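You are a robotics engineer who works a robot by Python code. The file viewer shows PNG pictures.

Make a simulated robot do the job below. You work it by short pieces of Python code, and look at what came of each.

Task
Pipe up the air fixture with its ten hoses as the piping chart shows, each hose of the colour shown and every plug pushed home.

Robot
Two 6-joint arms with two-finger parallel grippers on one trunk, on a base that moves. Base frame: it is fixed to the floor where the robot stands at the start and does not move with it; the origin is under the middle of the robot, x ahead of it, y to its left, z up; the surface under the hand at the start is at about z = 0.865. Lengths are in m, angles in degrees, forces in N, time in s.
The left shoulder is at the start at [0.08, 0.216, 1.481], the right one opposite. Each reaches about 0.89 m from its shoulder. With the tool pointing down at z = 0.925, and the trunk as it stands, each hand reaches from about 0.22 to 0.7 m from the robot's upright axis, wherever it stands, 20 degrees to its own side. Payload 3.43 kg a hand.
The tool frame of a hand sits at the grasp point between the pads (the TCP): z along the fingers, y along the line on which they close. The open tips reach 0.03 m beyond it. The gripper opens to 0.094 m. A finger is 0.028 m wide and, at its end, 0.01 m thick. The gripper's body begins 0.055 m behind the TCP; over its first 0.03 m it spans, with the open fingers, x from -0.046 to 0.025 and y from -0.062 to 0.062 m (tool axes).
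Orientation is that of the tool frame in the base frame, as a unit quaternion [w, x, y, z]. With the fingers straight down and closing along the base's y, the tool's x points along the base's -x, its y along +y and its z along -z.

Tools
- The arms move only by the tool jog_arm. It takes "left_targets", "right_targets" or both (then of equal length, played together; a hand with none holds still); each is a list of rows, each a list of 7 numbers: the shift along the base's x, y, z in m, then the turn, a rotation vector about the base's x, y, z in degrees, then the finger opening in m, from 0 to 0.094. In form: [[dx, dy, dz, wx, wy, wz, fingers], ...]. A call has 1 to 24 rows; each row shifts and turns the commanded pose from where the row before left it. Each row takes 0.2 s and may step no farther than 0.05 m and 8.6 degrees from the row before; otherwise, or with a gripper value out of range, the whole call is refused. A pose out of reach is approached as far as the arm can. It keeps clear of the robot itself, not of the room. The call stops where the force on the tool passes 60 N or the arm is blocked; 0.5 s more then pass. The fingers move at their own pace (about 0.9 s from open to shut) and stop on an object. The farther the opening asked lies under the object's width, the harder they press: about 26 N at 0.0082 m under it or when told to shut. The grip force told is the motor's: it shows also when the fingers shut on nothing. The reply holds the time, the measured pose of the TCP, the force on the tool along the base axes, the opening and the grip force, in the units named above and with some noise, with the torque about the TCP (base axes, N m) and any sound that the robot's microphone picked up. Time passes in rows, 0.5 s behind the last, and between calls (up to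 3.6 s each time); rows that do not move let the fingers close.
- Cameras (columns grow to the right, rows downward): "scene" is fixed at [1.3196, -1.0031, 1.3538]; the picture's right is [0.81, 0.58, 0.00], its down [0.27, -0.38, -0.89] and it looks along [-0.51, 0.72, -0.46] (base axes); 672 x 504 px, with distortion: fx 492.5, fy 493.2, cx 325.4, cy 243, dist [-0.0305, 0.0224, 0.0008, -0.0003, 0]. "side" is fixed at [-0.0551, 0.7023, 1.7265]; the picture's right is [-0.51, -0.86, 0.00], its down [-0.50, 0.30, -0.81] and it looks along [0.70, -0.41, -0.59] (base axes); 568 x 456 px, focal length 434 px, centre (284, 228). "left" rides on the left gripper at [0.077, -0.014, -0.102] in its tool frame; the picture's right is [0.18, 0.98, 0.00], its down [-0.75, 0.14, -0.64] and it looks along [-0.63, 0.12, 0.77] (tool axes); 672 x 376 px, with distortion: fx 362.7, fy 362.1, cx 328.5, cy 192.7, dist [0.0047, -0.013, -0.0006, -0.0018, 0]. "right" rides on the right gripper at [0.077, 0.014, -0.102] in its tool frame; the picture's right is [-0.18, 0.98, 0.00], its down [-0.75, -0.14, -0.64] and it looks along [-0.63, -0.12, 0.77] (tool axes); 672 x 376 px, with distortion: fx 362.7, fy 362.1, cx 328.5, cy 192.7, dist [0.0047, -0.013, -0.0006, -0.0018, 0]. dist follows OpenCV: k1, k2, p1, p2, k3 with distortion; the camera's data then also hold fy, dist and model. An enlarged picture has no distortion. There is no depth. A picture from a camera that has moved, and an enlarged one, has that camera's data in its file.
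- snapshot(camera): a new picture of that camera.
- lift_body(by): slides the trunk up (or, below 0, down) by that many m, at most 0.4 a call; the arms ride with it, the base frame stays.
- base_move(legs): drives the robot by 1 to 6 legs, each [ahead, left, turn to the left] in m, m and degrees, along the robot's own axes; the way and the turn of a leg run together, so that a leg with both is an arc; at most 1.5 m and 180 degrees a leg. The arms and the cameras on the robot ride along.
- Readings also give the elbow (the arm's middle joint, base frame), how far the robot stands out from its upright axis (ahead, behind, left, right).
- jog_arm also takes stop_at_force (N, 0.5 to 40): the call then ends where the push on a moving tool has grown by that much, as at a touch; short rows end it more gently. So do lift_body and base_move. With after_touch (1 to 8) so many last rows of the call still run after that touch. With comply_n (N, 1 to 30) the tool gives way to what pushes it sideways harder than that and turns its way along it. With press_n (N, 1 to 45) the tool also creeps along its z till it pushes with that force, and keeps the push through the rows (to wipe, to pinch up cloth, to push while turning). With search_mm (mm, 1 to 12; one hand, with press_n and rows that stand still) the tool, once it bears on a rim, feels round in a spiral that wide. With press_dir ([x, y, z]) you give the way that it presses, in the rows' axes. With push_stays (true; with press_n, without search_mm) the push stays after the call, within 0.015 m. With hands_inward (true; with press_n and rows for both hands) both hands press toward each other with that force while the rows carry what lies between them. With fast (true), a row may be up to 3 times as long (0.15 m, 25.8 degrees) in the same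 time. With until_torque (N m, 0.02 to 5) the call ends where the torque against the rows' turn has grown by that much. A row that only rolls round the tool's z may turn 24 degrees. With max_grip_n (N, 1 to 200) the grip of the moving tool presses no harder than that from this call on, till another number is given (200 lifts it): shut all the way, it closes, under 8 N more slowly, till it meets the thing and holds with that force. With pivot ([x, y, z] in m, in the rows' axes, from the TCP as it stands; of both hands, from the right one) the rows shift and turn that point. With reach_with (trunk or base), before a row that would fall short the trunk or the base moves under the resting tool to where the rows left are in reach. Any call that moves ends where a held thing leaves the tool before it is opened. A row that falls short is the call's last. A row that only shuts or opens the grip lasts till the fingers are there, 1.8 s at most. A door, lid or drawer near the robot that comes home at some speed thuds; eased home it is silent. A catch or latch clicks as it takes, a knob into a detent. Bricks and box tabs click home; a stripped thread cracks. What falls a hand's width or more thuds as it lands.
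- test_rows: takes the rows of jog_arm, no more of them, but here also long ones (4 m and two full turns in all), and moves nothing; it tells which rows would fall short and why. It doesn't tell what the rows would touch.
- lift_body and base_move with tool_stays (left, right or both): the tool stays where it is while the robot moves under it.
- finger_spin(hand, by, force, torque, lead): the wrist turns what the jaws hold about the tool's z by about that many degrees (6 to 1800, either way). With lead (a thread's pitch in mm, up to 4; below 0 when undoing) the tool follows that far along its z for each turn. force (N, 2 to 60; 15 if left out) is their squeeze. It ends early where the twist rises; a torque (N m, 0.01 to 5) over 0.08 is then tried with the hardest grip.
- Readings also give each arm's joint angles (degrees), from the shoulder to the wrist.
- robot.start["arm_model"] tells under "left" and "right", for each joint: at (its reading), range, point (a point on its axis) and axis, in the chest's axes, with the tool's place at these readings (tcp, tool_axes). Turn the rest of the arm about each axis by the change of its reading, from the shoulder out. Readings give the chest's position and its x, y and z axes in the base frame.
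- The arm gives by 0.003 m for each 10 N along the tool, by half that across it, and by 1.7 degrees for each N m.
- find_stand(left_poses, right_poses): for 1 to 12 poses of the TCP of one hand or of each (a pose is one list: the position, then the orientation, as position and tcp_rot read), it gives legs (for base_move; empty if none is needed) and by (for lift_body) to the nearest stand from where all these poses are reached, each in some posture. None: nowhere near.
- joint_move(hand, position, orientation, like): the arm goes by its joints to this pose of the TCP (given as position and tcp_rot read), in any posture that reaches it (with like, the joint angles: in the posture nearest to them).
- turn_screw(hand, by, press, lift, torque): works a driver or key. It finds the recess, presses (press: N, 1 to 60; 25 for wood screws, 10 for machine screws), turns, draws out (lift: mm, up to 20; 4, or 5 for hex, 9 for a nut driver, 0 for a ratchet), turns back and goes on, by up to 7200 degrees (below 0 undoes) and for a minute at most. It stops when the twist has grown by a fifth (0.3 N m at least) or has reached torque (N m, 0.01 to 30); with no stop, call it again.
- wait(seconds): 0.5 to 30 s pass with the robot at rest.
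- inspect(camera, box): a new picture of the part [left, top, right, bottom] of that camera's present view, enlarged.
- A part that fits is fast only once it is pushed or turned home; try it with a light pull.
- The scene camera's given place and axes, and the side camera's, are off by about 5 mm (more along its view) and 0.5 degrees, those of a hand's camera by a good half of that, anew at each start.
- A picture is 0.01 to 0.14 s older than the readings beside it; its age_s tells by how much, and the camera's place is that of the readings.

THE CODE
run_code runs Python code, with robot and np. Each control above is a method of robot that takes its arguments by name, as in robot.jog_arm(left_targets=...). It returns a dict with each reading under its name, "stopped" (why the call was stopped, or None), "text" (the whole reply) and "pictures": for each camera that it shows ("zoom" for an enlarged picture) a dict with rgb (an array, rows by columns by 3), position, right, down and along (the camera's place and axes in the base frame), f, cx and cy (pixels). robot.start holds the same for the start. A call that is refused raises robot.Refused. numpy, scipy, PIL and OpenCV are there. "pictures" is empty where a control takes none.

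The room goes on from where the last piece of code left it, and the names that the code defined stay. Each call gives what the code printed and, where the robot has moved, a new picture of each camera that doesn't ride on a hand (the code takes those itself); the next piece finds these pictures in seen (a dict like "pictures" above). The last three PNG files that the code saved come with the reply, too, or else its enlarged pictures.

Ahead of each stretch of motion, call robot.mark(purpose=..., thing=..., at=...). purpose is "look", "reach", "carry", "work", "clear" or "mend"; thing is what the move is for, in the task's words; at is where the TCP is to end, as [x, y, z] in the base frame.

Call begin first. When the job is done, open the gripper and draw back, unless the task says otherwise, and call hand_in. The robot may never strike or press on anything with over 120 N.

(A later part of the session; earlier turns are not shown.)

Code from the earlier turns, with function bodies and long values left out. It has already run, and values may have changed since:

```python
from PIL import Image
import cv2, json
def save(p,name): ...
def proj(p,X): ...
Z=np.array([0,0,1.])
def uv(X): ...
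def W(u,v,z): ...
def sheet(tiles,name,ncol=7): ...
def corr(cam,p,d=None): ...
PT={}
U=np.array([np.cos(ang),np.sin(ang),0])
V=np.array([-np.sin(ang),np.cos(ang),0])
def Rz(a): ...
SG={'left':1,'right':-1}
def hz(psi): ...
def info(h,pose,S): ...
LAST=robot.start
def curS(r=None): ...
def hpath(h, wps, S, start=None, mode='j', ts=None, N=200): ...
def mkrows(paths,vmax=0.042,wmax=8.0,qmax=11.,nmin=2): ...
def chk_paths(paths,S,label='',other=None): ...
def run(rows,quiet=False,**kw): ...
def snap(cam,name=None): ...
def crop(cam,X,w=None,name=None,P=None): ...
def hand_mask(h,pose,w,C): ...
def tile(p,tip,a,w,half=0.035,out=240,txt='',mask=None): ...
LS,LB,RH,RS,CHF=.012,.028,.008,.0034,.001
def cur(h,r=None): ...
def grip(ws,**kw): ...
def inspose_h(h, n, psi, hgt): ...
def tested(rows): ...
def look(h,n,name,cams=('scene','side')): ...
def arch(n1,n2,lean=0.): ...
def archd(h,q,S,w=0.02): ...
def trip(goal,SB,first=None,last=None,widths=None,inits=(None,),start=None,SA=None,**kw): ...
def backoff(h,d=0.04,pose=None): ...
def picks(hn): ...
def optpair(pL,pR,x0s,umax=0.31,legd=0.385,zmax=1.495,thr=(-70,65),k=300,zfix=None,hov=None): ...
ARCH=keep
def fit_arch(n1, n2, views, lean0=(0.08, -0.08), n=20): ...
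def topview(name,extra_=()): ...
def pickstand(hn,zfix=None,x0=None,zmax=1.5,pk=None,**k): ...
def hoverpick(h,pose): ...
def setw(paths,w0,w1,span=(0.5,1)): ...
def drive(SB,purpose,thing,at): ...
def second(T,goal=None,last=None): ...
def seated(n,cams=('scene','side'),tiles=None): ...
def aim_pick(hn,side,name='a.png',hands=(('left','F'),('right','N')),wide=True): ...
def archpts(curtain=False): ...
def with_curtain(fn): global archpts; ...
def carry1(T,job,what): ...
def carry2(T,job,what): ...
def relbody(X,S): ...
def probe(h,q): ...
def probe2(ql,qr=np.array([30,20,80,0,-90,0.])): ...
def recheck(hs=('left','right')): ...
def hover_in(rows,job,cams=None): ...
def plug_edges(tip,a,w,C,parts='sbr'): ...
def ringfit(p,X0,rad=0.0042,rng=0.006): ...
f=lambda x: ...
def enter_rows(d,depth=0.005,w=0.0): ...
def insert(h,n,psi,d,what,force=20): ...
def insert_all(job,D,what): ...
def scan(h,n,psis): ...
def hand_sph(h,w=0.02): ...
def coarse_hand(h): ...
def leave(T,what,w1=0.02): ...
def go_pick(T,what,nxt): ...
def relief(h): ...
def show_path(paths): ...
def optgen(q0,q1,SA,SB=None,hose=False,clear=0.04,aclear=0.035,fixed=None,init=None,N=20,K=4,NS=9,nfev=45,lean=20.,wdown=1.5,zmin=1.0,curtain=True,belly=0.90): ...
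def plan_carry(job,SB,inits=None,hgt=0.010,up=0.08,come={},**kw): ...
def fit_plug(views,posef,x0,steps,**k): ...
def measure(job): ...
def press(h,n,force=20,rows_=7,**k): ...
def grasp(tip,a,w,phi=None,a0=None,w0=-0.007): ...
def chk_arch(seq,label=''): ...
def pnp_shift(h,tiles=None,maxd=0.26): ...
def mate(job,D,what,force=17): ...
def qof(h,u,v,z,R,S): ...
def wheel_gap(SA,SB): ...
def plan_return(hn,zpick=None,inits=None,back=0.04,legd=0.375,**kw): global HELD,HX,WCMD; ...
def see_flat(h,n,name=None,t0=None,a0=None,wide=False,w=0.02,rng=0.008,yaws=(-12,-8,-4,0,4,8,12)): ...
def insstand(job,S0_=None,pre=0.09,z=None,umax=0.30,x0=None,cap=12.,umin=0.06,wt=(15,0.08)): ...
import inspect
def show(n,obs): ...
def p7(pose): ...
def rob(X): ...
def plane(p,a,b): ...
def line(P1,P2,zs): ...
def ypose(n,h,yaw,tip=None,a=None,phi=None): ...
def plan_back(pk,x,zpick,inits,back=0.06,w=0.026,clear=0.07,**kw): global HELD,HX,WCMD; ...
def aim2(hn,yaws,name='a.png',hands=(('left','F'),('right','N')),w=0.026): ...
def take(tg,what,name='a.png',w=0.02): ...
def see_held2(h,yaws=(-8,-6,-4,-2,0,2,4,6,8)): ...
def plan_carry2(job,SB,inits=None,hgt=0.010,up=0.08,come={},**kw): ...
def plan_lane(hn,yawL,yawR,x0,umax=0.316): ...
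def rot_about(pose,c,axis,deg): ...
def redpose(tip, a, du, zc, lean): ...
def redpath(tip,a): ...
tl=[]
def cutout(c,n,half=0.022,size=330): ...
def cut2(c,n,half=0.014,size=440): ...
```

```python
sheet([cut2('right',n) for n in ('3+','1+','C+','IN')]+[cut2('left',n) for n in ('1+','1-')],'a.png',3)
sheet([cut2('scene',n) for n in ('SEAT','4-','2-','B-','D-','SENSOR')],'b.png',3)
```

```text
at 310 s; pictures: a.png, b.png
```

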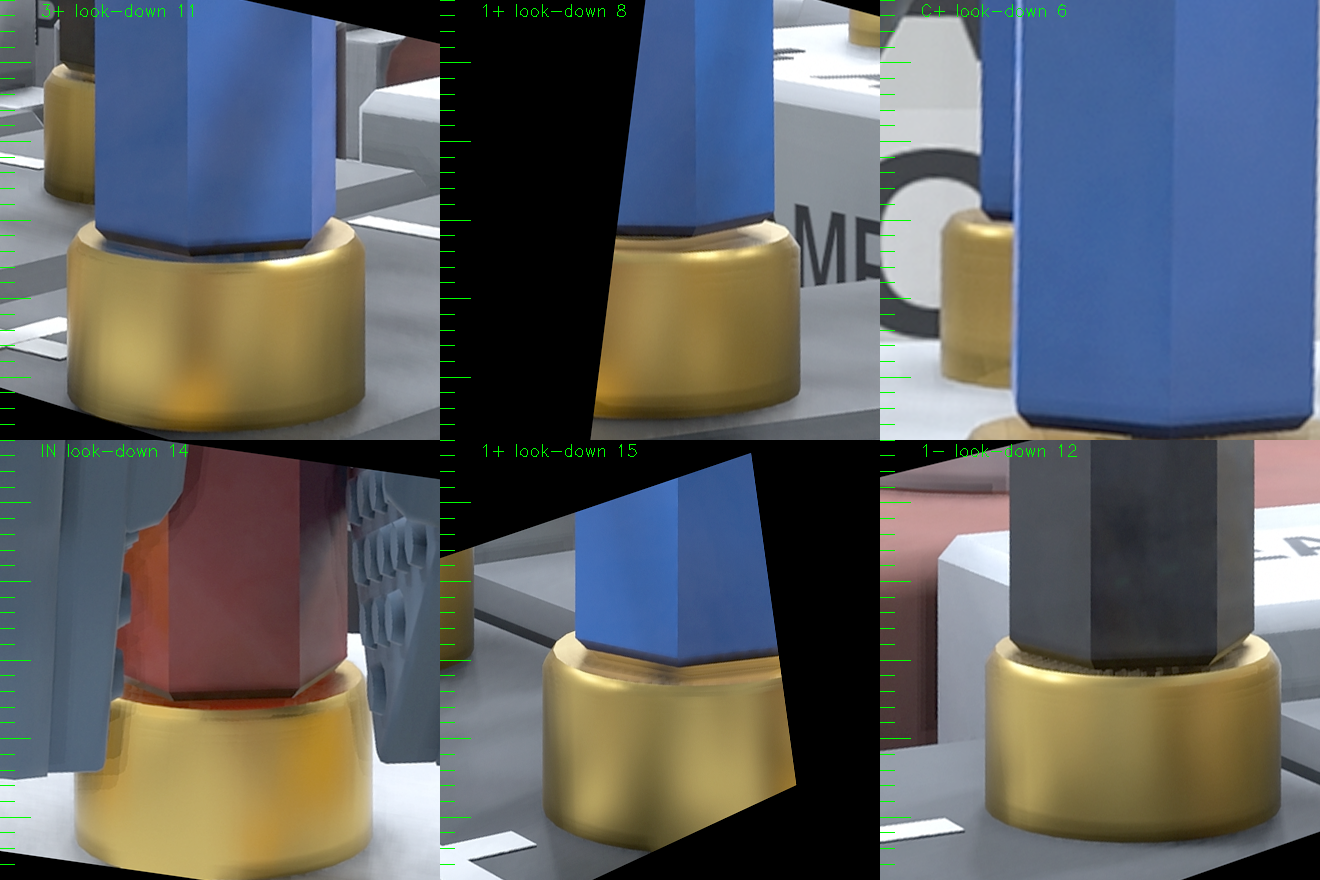

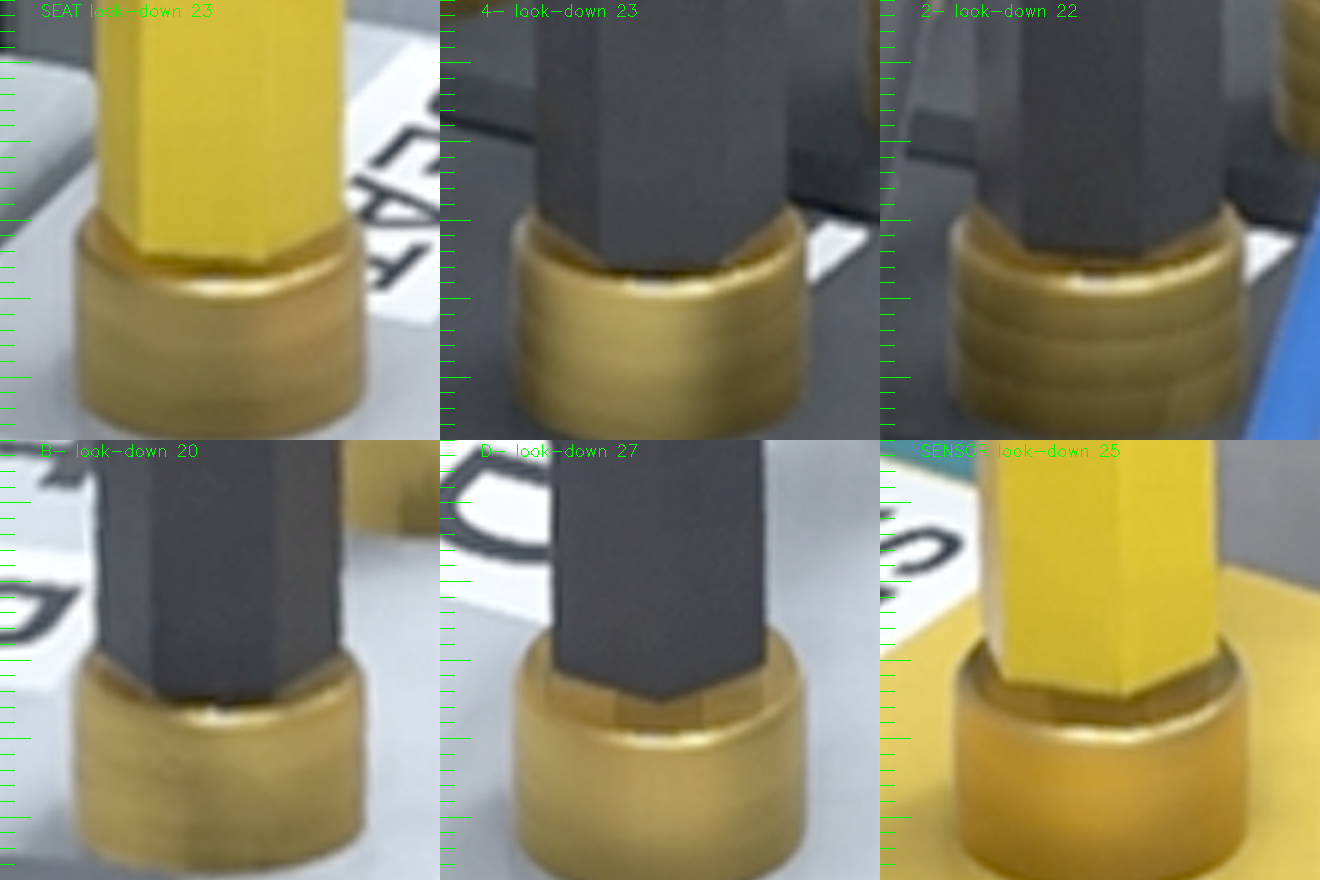

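```python
before=[cut2('right','IN'),cut2('left','SUPPLY'),cut2('scene','IN')];z0={h:cur(h)[0][2] for h in SG};print([LAST[h+'_contact_force'] for h in SG])
robot.mark(purpose='work',thing='red hose plugs, light pull to try their hold',at=[float(a) for a in cur('right')[0]+Z*0.007])
rows={}
for h in SG:
    F=np.array(LAST[h+'_contact_force']);d=F*[.0002,.0002,.00036]+[0,0,0.0016]
    rows[h]=[list(d*0.6)+[0,0,0,0.],list(d*0.4)+[0,0,0,0.]]
r=run(rows,quiet=True);print(r['stopped'],[(h,r[h+'_contact_force'],round((cur(h)[0][2]-z0[h])*1000,1),round(sum(x[2] for x in rows[h])*1000,1)) for h in SG],[l for l in r['text'].split('\n') if 'heard' in l])
sheet(before+[cut2('right','IN'),cut2('left','SUPPLY'),cut2('scene','IN')],'a.png',3)
```

```text
[[3.2, 4.8, 12.4], [-1.0, -2.8, 15.6]]
None [('left', [-0.1, 2.4, 4.5], np.float64(-1.2), np.float64(6.1)), ('right', [1.4, -0.8, 2.2], np.float64(1.5), np.float64(7.2))] []
at 311 s; pictures: scene, side, a.png
```

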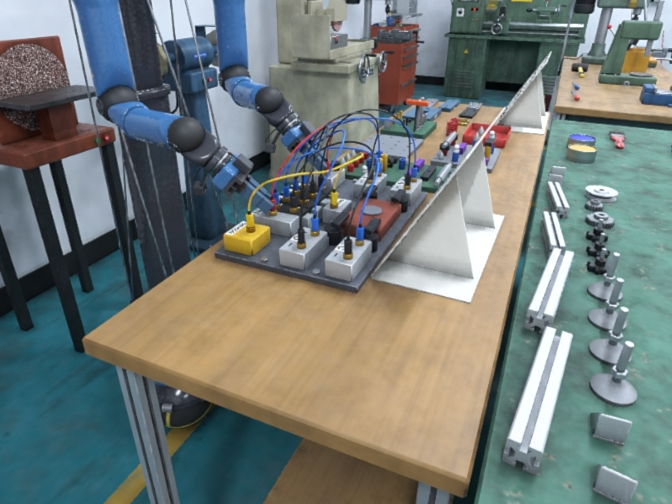

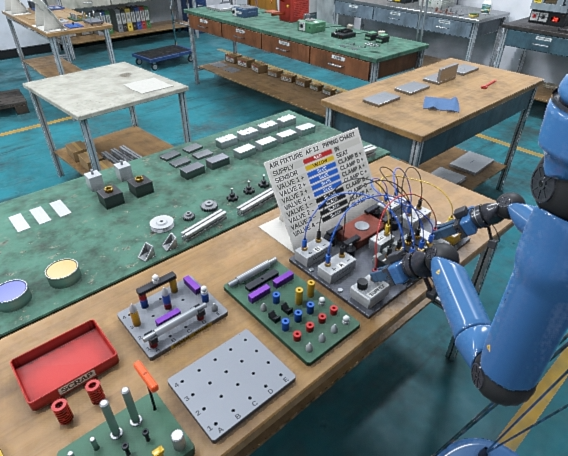

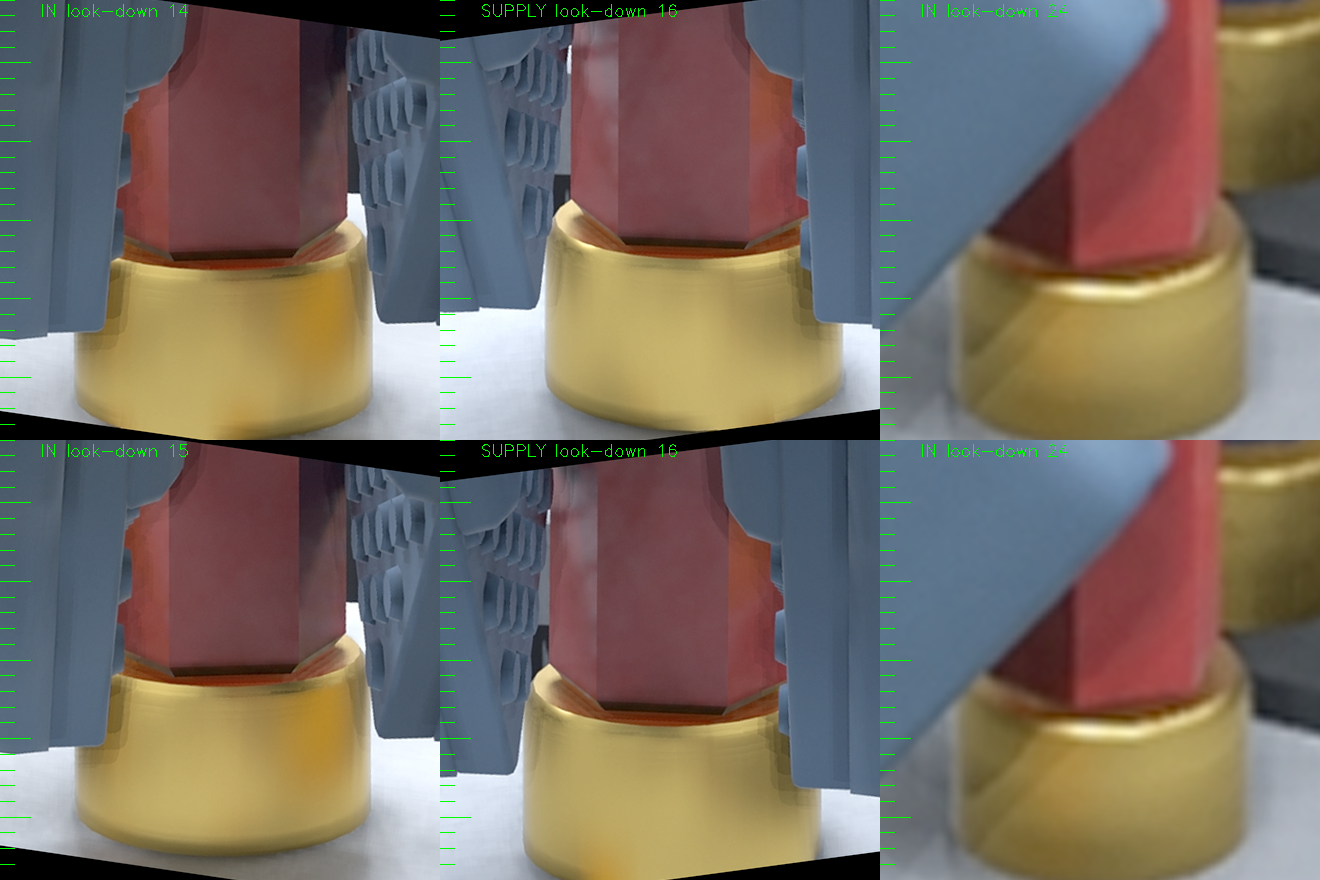

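```python
rows={'left':[[0,0.0003,0.0035,0,0,0,0.],[0,0.0002,0.003,0,0,0,0.],[0,0,0,0,0,0,0.],[0,0,0,0,0,0,0.]],'right':[[0,0,0.0024,0,0,0,0.],[0,0,0.002,0,0,0,0.],[0,0,0,0,0,0,0.],[0,0,0,0,0,0,0.]]}
r=run(rows,quiet=True);print(r['stopped'],[(h,r[h+'_contact_force'],r.get(h+'_mean force'),round((cur(h)[0][2]-z0[h])*1000,1)) for h in SG],[l for l in r['text'].split('\n') if 'heard' in l])
sheet(before+[cut2('right','IN'),cut2('left','SUPPLY'),cut2('scene','IN')],'a.png',3)
```

```text
None [('left', [-1.0, -1.1, -9.4], [-1.98, -0.76, -8.41], np.float64(-0.1)), ('right', [-1.4, -1.3, -7.8], [-0.13, -0.38, -6.48], np.float64(0.9))] []
at 312 s; pictures: scene, side, a.png
```

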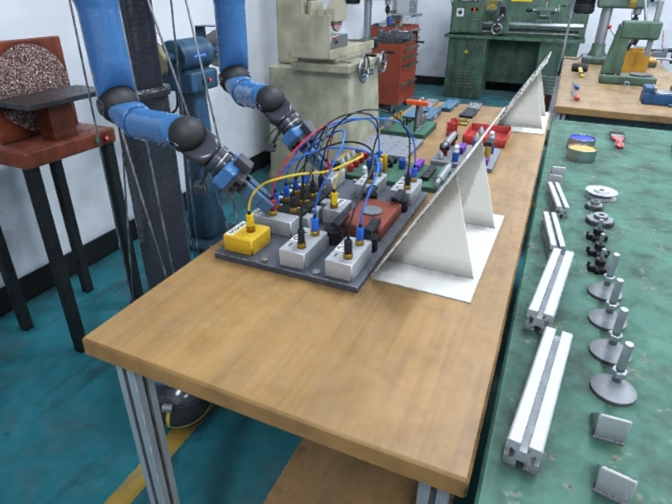

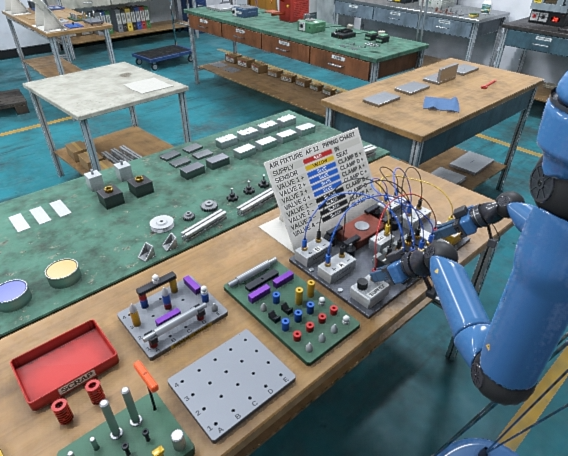

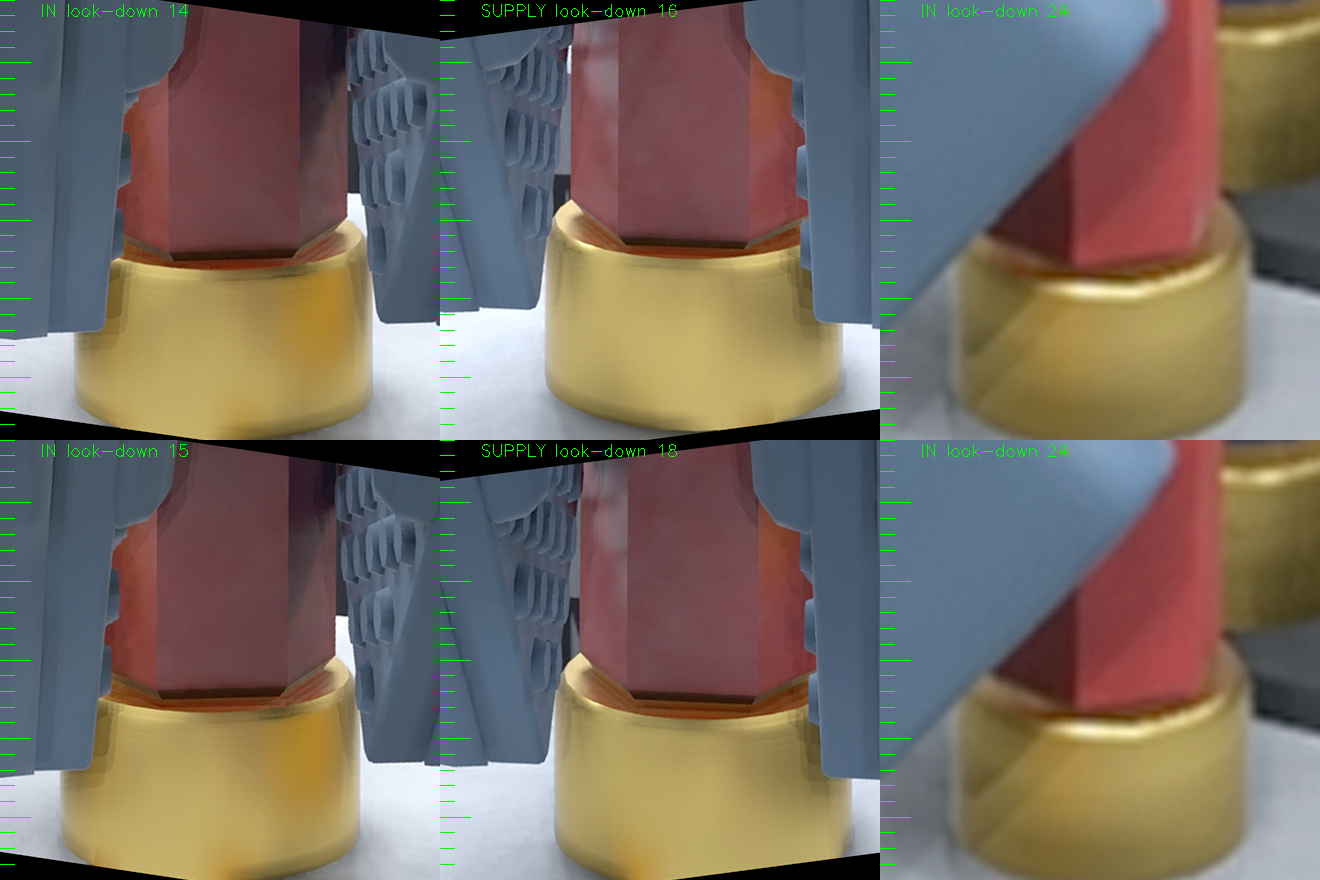

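```python
views=[(corr(c,crop(c,PT['SENSOR']+Z*0.015,200 if c=='right' else None)),None) for c in ('scene','right')]
f=lambda x:(PT['SENSOR']+np.array([x[2],x[3],x[0]-LS]),-Z,Rz(x[1]*5000)@U)
x,sc=fit_plug(views,f,np.zeros(4),[np.arange(0,3)*0.0008,np.arange(0,60,7.5)/5000,[0],[0]],parts='b',prior=[.01,.1,.001,.001],rng_m=0.0008);print(np.round(x*[1000,5000,1000,1000],1),sc)
sheet([tile(p,*f(x),0.03,330,'SENSOR',lambda P:P[:,2]<PT['SENSOR'][2]) for p,_ in views],'a.png',2)
S=curS()
for ps in (-10,5,20,35):
    p=inspose_h('right','SENSOR',ps,-0.0085);print(ps,info('right',p,S),'|',info('right',backoff('right',0.13,p),S))
scan('right','SENSOR',(-10,5,20,35))
```

```text
[ 0.9 15.3 -0.2 -0.5] 23.32286906692217
-10 [ 11  -5 100  10 -49 -14] m=47 env front 0.057 body 0.102 | [ 15 -18 128  12 -64 -16] m=19 env front 0.179 body 0.061
5 [ 18  -2  97  29 -56 -41] m=50 env front 0.059 body 0.103 | [ 29 -12 123  32 -75 -42] m=24 env front 0.183 body 0.068
20 [ 23   3  91  39 -67 -60] m=48 env front 0.057 body 0.106 | [ 37  -3 114  42 -89 -59] m=26 env front 0.179 body 0.103
35 [ 26   9  83  45 -78 -75] m=37 env front 0.057 body 0.110 | [ 39   7 102  48 -99 -72] m=16 env front 0.178 body 0.109
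right SENSOR -10 {'y': 0.004} front 0.054
right SENSOR 5 {'y': 0.004} front 0.056
right SENSOR 20 {'y': 0.004} front 0.054
right SENSOR 35 {'y': 0.004} front 0.054
at 312 s; pictures: a.png
```

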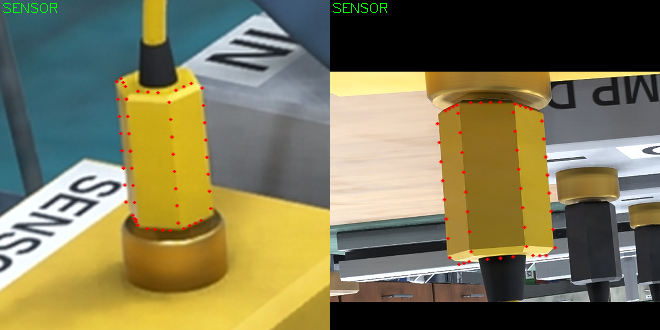

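```python
ARCH['r']=arch('SUPPLY','IN',0.02)
S=curS();HELD={'left':None,'right':None};paths={}
p,R=cur('left');zt=R[:,2]
paths['left']=hpath('left',[(p-zt*0.05,R,0.024),(p-zt*0.10+V*0.01,R,0.04),(p-zt*0.135+V*0.035,R,0.06)],S,start=(p,R,0.024),mode='c',ts=[0,.28,.62,1])
p,R=cur('right');zt=R[:,2];gS=inspose_h('right','SENSOR',15,-0.008);gS=(gS[0]+W(-0.0002,-0.0005,0),gS[1]);b1_=backoff('right',0.042,gS)
paths['right']=hpath('right',[(p-zt*0.042,R,0.024),((p-zt*0.06+backoff('right',0.06,gS)[0])/2,gS[1],0.026),(*b1_,0.028),(*gS,0.028)],S,start=(p,R,0.024),mode='c',ts=[0,.24,.48,.72,1])
chk_paths(paths,S,'to SENSOR');rows=mkrows(paths,vmax=0.022);print({h:np.round(paths[h]['q'][-1]) for h in SG})
if tested(rows):
    robot.mark(purpose='reach',thing='yellow hose plug at SENSOR, which stands 1 mm proud',at=[float(a) for a in gS[0]])
    rows={h:[list(np.array(LAST[h+'_mean force'])*[.0002,.0002,.0005])+[0,0,0,0.],[0,0,0,0,0,0,0.024]]+v for h,v in rows.items()}
    r=run(rows,quiet=True);print(r['stopped'],r['left_contact_force'],r['right_contact_force'],r['left_width'],r['right_width'],[l for l in r['text'].split('\n') if 'heard' in l],np.round(uv(cur('right')[0]-gS[0])*1000,1))
    sheet(look('right','SENSOR',None)+[cv2.resize(cut2(c,n),(330,330)) for c,n in (('right','SENSOR'),('right','IN'),('scene','IN'))],'a.png',3)
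```

```text
to SENSOR left arm 0.057 front@0.0; left fing -0.001 front@0.0; left body 0.102 @0.0; left marg 14.895 @1.0; right arm 0.051 front@0.0; right fing -0.002 front@0.0; right body 0.095 @0.35; right marg 38.071 @0.47 | hands 0.213@0.06 | span 0.287..0.434
   arches  left r 0.001@0.02; right r 0.002@0.04; left r 0.023@0.2; right r 0.024@0.2; right y 0.005@0.98
{'left': array([-39., -22., 132., -33., -80.,  46.]), 'right': array([ 22.,   1.,  94.,  37., -64., -54.])}
rows 11 every row is in reach
None [0.2, -1.0, -0.6] [-0.4, 0.4, 0.3] 0.0631 0.0276 [] [ 1.7  0.  -0.6]
at 316 s; pictures: scene, side, a.png
```

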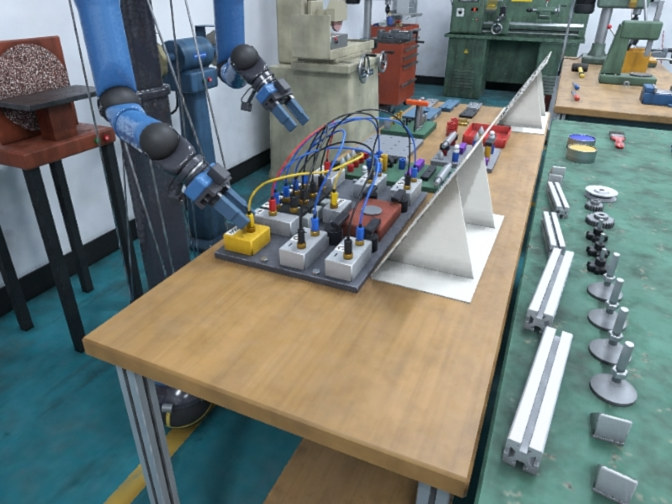

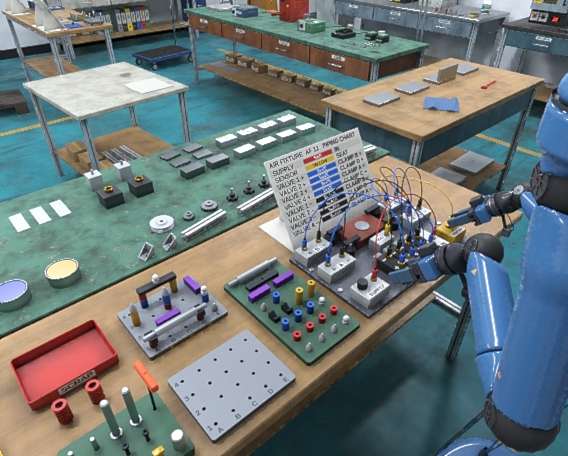

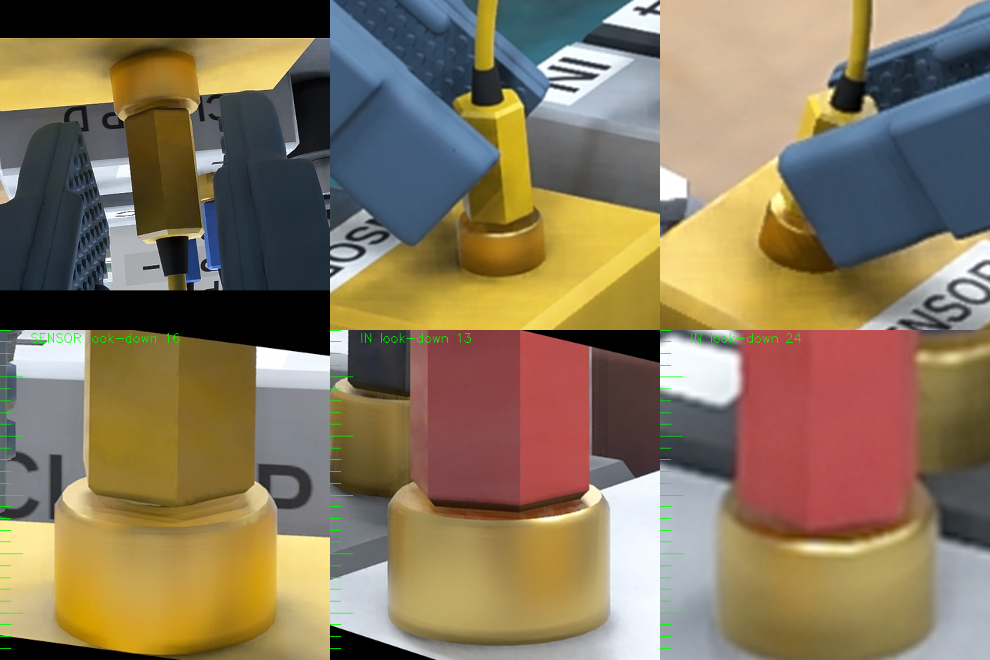

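```python
vw=[(corr('right',crop('right',PT['SENSOR']+Z*0.015,200)),hand_mask('right',cur('right'),0.03,corr('right',snap('right'))['position']))]
yv=cur('right')[1][:,1]
f2=lambda x:(PT['SENSOR']+yv*x[0]+Z*(x[1]-LS),-Z,Rz(15.3)@U)
x,sc=fit_plug(vw,f2,np.zeros(2),[np.arange(-3,3.1)*0.0008,np.arange(-2,4)*0.0008],parts='b',prior=[.01,.01],rng_m=0.0008)
offy=(f2(x)[0]-cur('right')[0])@yv;print(np.round(x*1000,1),round(sc,1),'plug off the jaws middle',round(offy*1000,1))
pre=[cut2('right','SENSOR'),cut2('scene','SENSOR')]
if sc>17 and abs(offy)<0.004:
    robot.mark(purpose='work',thing='yellow hose plug into SENSOR',at=[float(a) for a in cur('right')[0]+yv*offy-Z*0.001])
    r=run({'right':[list(yv*offy)+[0,0,0,0.0],[0,0,0,0,0,0,0.0]]},quiet=True);print(r['right_width'],r['right_grasp_force'],r['right_contact_force'])
    if r['right_grasp_force']<20: r=grip({'right':0.0},quiet=True);print(r['right_width'],r['right_grasp_force'],r['right_contact_force'])
    press('right','SENSOR',20,5)
    sheet(pre+[cut2('right','SENSOR'),cut2('scene','SENSOR')],'a.png',2)
```

```text
[-0.4  1. ] 21.8 plug off the jaws middle 0.7
0.0127 26.2 [1.2, -1.3, 1.6]
right SENSOR pressed: sank -0.5 F [-2.5, 0.7, 20.3] [] None
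at 318 s; pictures: scene, side, a.png
```

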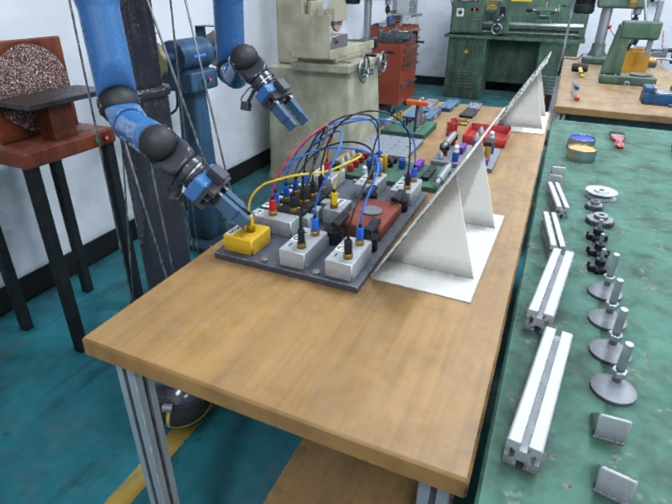

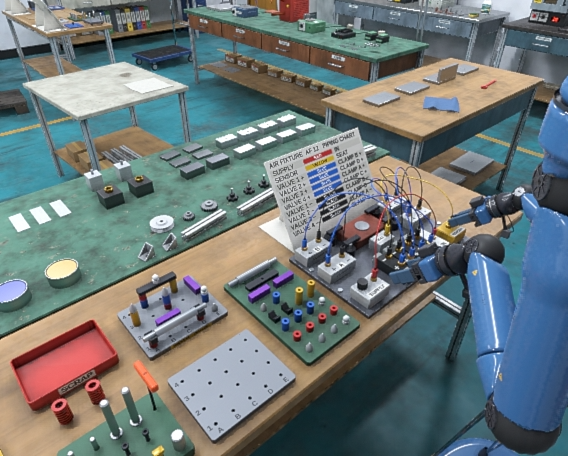

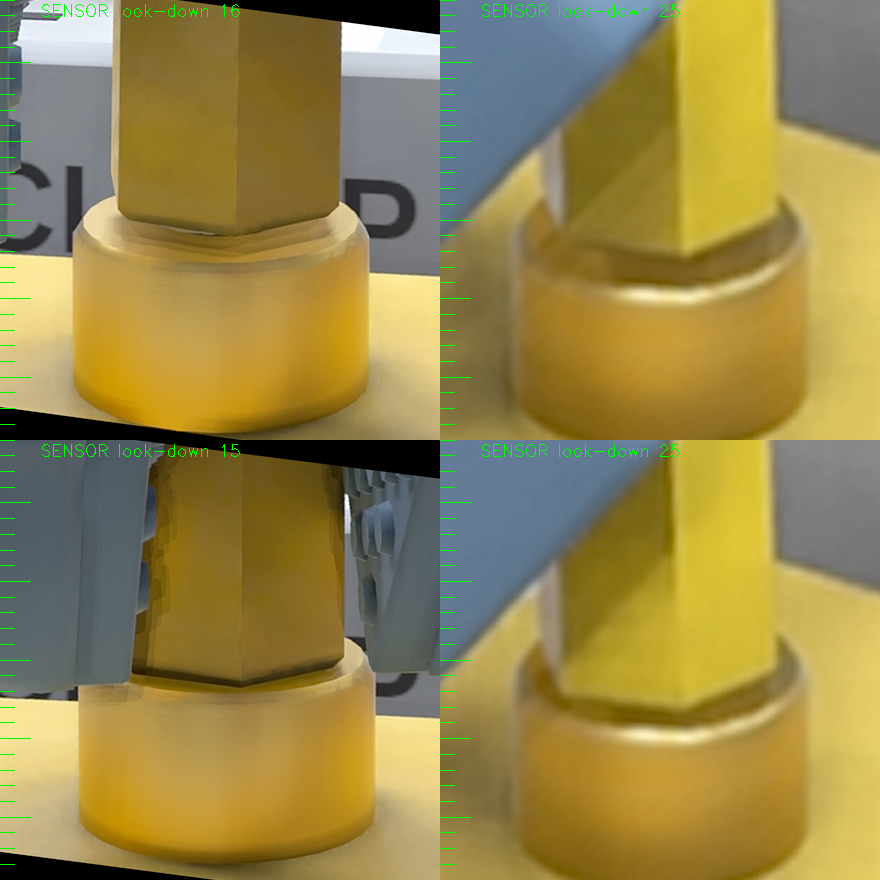

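```python
F=np.array(LAST['right_contact_force']);d=F*[.0002,.0002,.00043]
robot.mark(purpose='clear',thing='yellow hose plug at SENSOR',at=[float(a) for a in backoff('right',0.045)[0]])
p,R=cur('right');zt=R[:,2]
rows={'right':[list(d*0.6)+[0,0,0,0.],list(d*0.4)+[0,0,0,0.],[0,0,0,0,0,0,0.024]]+[list(-zt*s)+[0,0,0,0.024] for s in (0.008,0.016,0.015,0.006)]}
r=run(rows,quiet=True);print(r['stopped'],r['right_contact_force'],r['right_width'],[l for l in r['text'].split('\n') if 'heard' in l])
sheet(pre+[cut2('right','SENSOR'),cut2('scene','SENSOR')],'a.png',2)
```

```text
None [0.8, -0.2, 0.1] 0.024 []
at 320 s; pictures: scene, side, a.png
```

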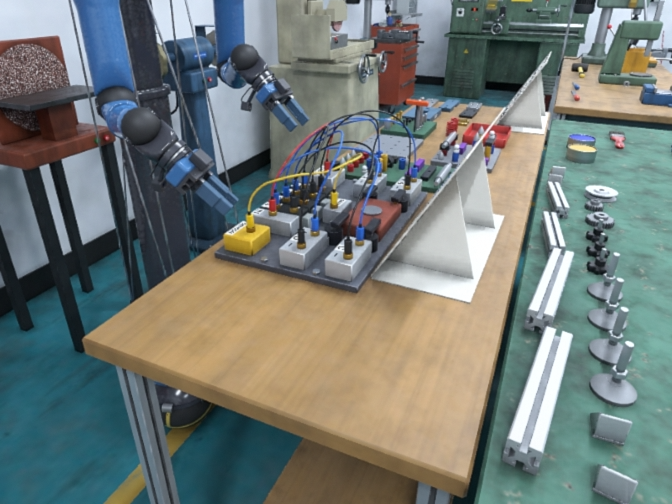

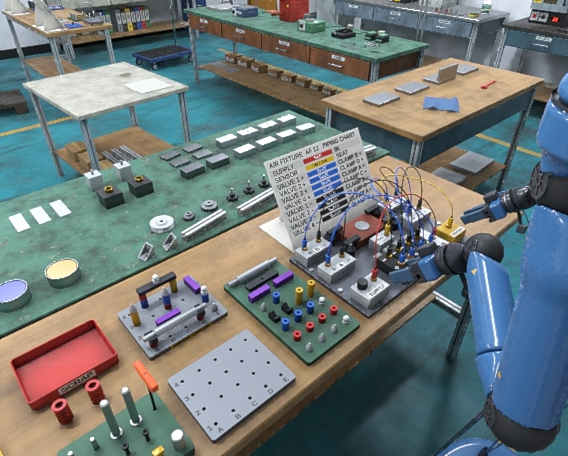

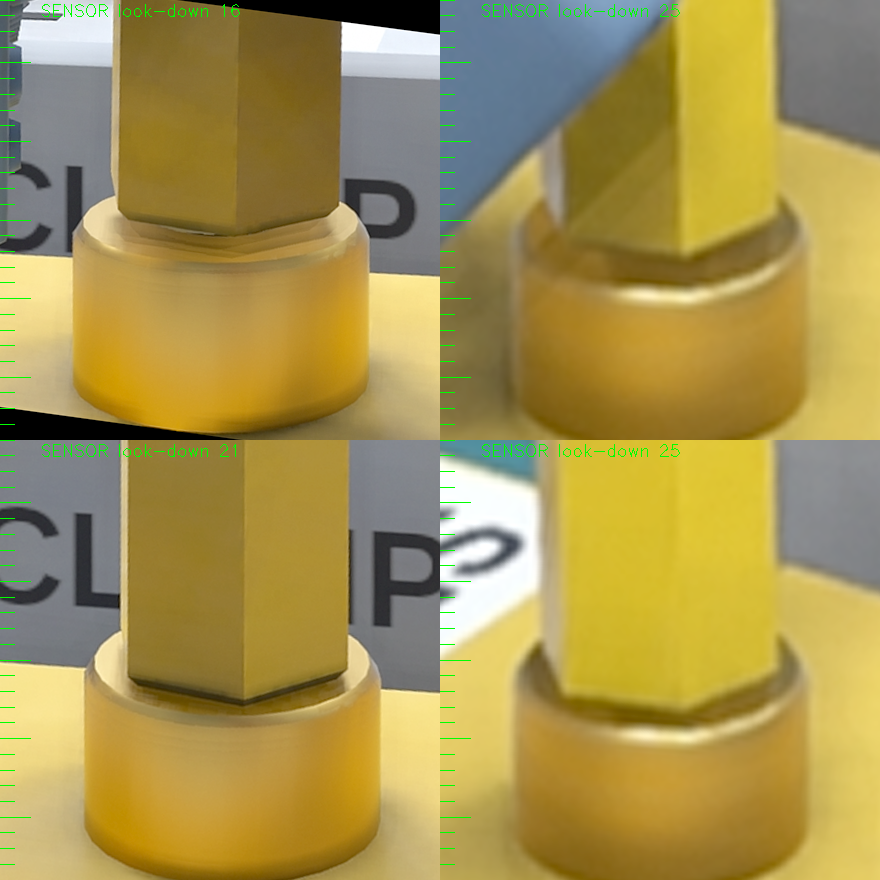

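```python
def strip(c,n,zt=0.042,zb=-0.016,half=0.015,ppm=9):
    p=corr(c,crop(c,PT[n]+Z*0.013,150 if c in SG else None));r_=PT[n]-p['position'];r_/=np.linalg.norm(r_);e1=np.cross(r_,Z);e1/=np.linalg.norm(e1)
    gx=np.arange(-half,half,1e-3/ppm);gz=np.arange(zt,zb,-1e-3/ppm);X=PT[n]+e1*gx[None,:,None]+Z*gz[:,None,None]
    q=proj(p,X.reshape(-1,3)).reshape(len(gz),len(gx),2).astype(np.float32);t=cv2.remap(p['rgb'],q[...,0],q[...,1],cv2.INTER_CUBIC)
    C=p['position'];nh=np.cross(Z,e1)
    def to(P):  # world points to strip pixels
        d=P-C;s=((PT[n]-C)@nh)/(d@nh);Y=C+d*s[:,None]-PT[n];return np.c_[(Y@e1+half)*1000*ppm,(zt-Y[:,2])*1000*ppm]
    return t,to,C
def edges_gap(n,C,gap,rot,ch=0.00065):
    c=(C-PT[n])*[1,1,0];c/=np.linalg.norm(c);E=[];V_=[]
    cs=[hz(rot+60*k) for k in range(7)]
    for k in range(6):
        nf=(cs[k]+cs[k+1]);nf/=np.linalg.norm(nf);front=nf@c
        for t in np.linspace(.12,.88,6):
            d=cs[k]*(1-t)+cs[k+1]*t;tg=cs[k+1]-cs[k]
            if front>0.3: E+=[(d*0.008+Z*(gap+0.028-ch),tg),(d*0.008+Z*(gap+ch),tg)]
            if front>0.3 or abs(np.cross(d,c)[2])*0.0073>0.0042: E.append((d*(0.008-ch/.866)+Z*(gap+0.028),tg))
        if cs[k]@c>-0.45:
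            for z_ in np.linspace(.004,.024,8): V_.append((cs[k]*0.008+Z*(gap+z_),Z))
    return E,V_
def edges_collar(n,C):
    c=(C-PT[n])*[1,1,0];c/=np.linalg.norm(c);s=np.cross(Z,c);E=[]
    for k in np.radians(np.arange(-70,71,10)): d=c*np.cos(k)+s*np.sin(k);E.append((d*0.0095-Z*0.010,np.cross(Z,d)))
    for k in np.radians(np.r_[95:125:6,-95:-125:-6]): d=c*np.cos(k)+s*np.sin(k);E.append((d*0.0089,np.cross(Z,d)))
    for sg_ in(-1,1):
        for z_ in np.linspace(-.009,-.002,7): E.append((s*sg_*0.0095+Z*z_,Z))
    return E
def gapfit(c,n):
    t,to,C=strip(c,n);im=cv2.GaussianBlur(np.sqrt(t.astype(np.float32)),(0,0),1.6);gx=cv2.Sobel(im,cv2.CV_32F,1,0);gy=cv2.Sobel(im,cv2.CV_32F,0,1)
    def sc(E,dx=0,dy=0):
        P=PT[n]+np.array([e[0] for e in E]);q=to(P);tq=to(P+np.array([e[1] for e in E])*1e-4)-q;tq/=np.linalg.norm(tq,axis=1)[:,None];q=(q+[dx,dy]).astype(np.float32)
        a=cv2.remap(gx,q[None,:,0],q[None,:,1],cv2.INTER_LINEAR)[0];b=cv2.remap(gy,q[None,:,0],q[None,:,1],cv2.INTER_LINEAR)[0]
        return np.mean(np.tanh(np.linalg.norm(a*-tq[:,1:2]+b*tq[:,0:1],axis=1)/5))
    Ec=edges_collar(n,C);w=22 if c in SG else 8;dx,dy=max(((x,y) for x in range(-w,w+1) for y in range(-w,w+1)),key=lambda o:sc(Ec,*o))
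    rot,ex=max(((r_,e) for r_ in range(0,60,3) for e in(-3,-1.5,0,1.5,3)),key=lambda o:sc(edges_gap(n,C,0.0004,o[0])[1],dx+o[1],dy))
    gs=np.arange(-0.6,2.01,0.05)/1000;s=[sc(edges_gap(n,C,g,rot)[0],dx+ex,dy) for g in gs];g=gs[int(np.argmax(s))]
    o=np.clip((t/255.)**0.7*255,0,255).astype(np.uint8)
    for E,d_,col in((Ec,dx,(0,255,0)),(sum(edges_gap(n,C,g,rot),[]),dx+ex,(255,0,0))):
        for q in to(PT[n]+np.array([e[0] for e in E]))+[d_,dy]: cv2.circle(o,(int(q[0]*4),int(q[1]*4)),3,col,-1,cv2.LINE_AA,2)
    cv2.putText(o,f'{c} {n} {g*1000:.2f}',(3,16),0,0.6,(0,255,0),2);return g,rot,o
res={};tl=[]
for n in ('SENSOR','IN','4+','3+','D-','D+','C-','C+','SEAT','4-','3-','2-','1-','B-','B+','A-'):
    g,rot,o=gapfit('scene',n);res[n]=(round(g*1000,2),rot);tl.append(o)
print(res);Image.fromarray(np.vstack([np.hstack(tl[:4]),np.hstack(tl[4:8])])).save('a.png');Image.fromarray(np.vstack([np.hstack(tl[8:12]),np.hstack(tl[12:])])).save('b.png')
```

```text
{'SENSOR': (np.float64(0.25), 15), 'IN': (np.float64(0.1), 51), '4+': (np.float64(-0.6), 57), '3+': (np.float64(-0.6), 27), 'D-': (np.float64(0.2), 57), 'D+': (np.float64(0.55), 57), 'C-': (np.float64(-0.6), 3), 'C+': (np.float64(0.0), 0), 'SEAT': (np.float64(0.15), 15), '4-': (np.float64(-0.6), 30), '3-': (np.float64(0.15), 30), '2-': (np.float64(-0.6), 18), '1-': (np.float64(0.1), 12), 'B-': (np.float64(0.1), 12), 'B+': (np.float64(-0.1), 9), 'A-': (np.float64(-0.6), 9)}
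at 320 s; pictures: a.png, b.png
```

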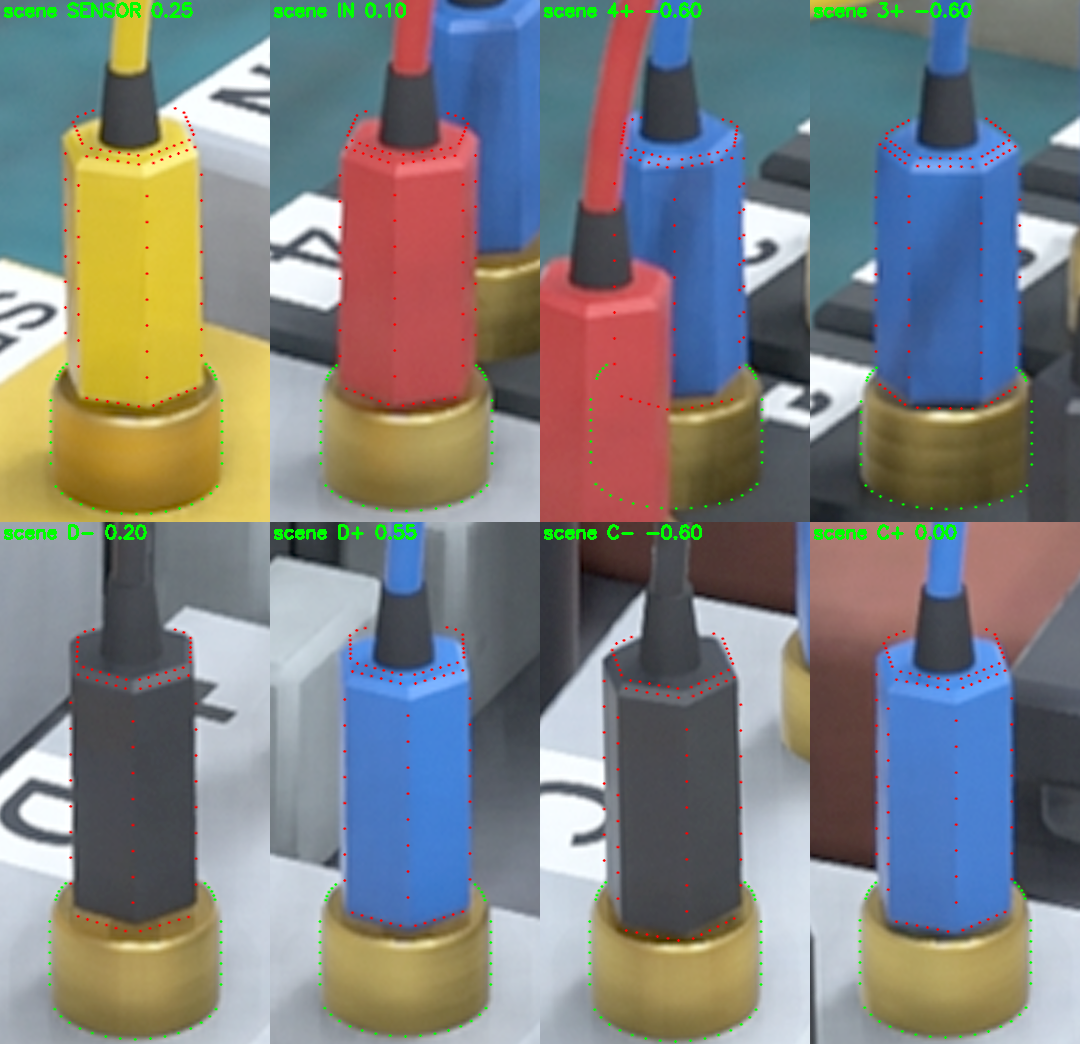

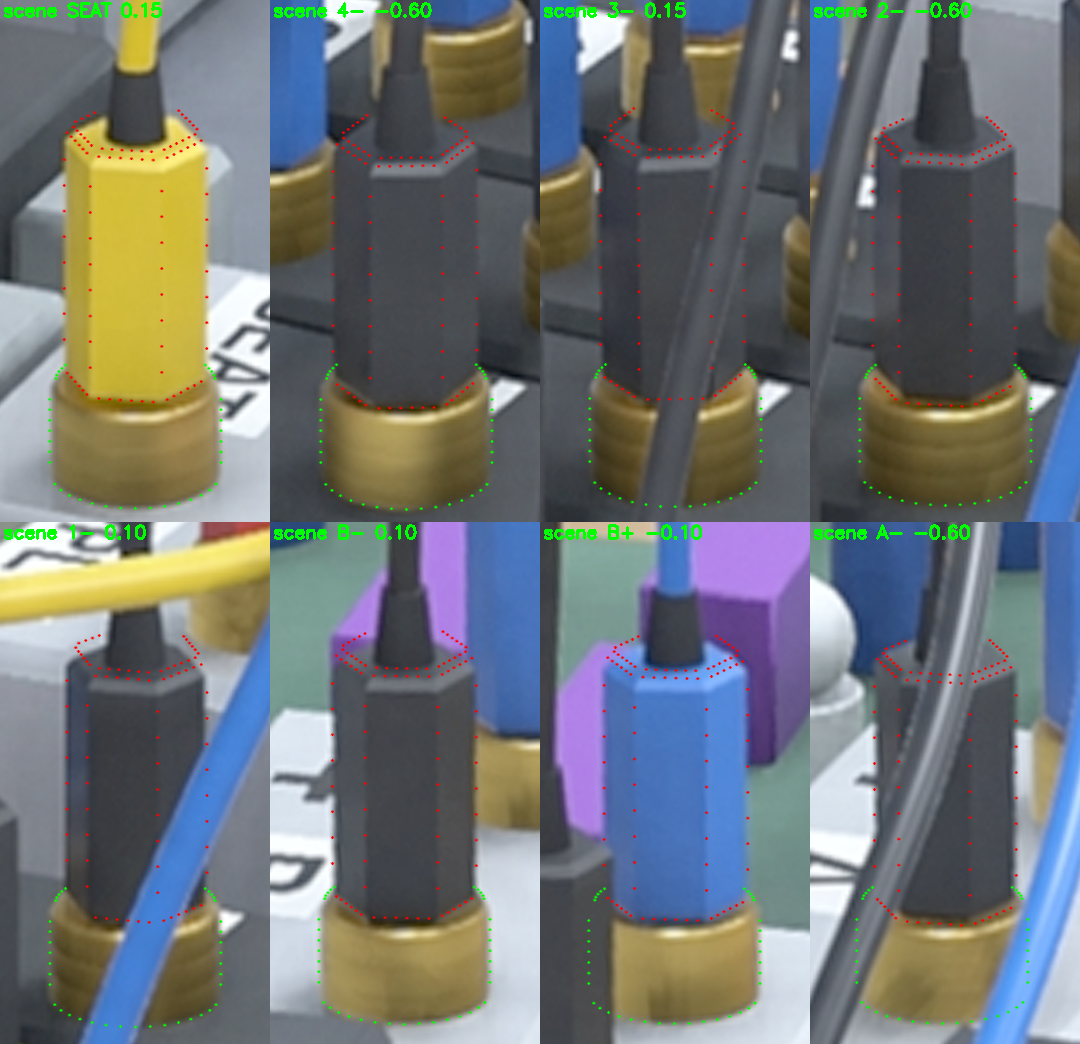

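```python
exec(inspect.getsource(edges_gap).replace('0.028','0.0263').replace('ch=0.00065','ch=0.0008'))
res={};tl=[]
for n in ('SENSOR','IN','4+','3+','D-','D+','C-','C+','SEAT','4-','3-','2-','1-','B-','B+','A-'):
    g,rot,o=gapfit('scene',n);res[n]=(float(round(g*1000,2)),rot);tl.append(o)
print(res);Image.fromarray(np.vstack([np.hstack(tl[:4]),np.hstack(tl[4:8])])).save('a.png');Image.fromarray(np.vstack([np.hstack(tl[8:12]),np.hstack(tl[12:])])).save('b.png')
tl=[]
for c,n in (('side','A+'),('side','A-'),('side','B+'),('side','B-'),('side','SUPPLY'),('scene','A+'),('scene','2+'),('scene','1+')):
    g,rot,o=gapfit(c,n);print(c,n,round(g*1000,2),rot);tl.append(o)
Image.fromarray(np.vstack([np.hstack(tl[:4]),np.hstack(tl[4:8])])).save('c.png')
```

```text
{'SENSOR': (0.8, 15), 'IN': (0.55, 51), '4+': (0.95, 57), '3+': (0.55, 27), 'D-': (1.85, 57), 'D+': (0.85, 57), 'C-': (0.5, 3), 'C+': (0.35, 0), 'SEAT': (0.8, 15), '4-': (0.25, 30), '3-': (0.5, 30), '2-': (0.95, 18), '1-': (0.45, 12), 'B-': (0.3, 12), 'B+': (0.3, 9), 'A-': (0.65, 9)}
side A+ 0.05 15
side A- -0.5 12
side B+ 0.25 12
side B- 0.3 12
side SUPPLY 0.2 30
scene A+ 0.5 15
scene 2+ 0.6 12
scene 1+ 0.25 42
at 320 s; pictures: a.png, b.png, c.png
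```

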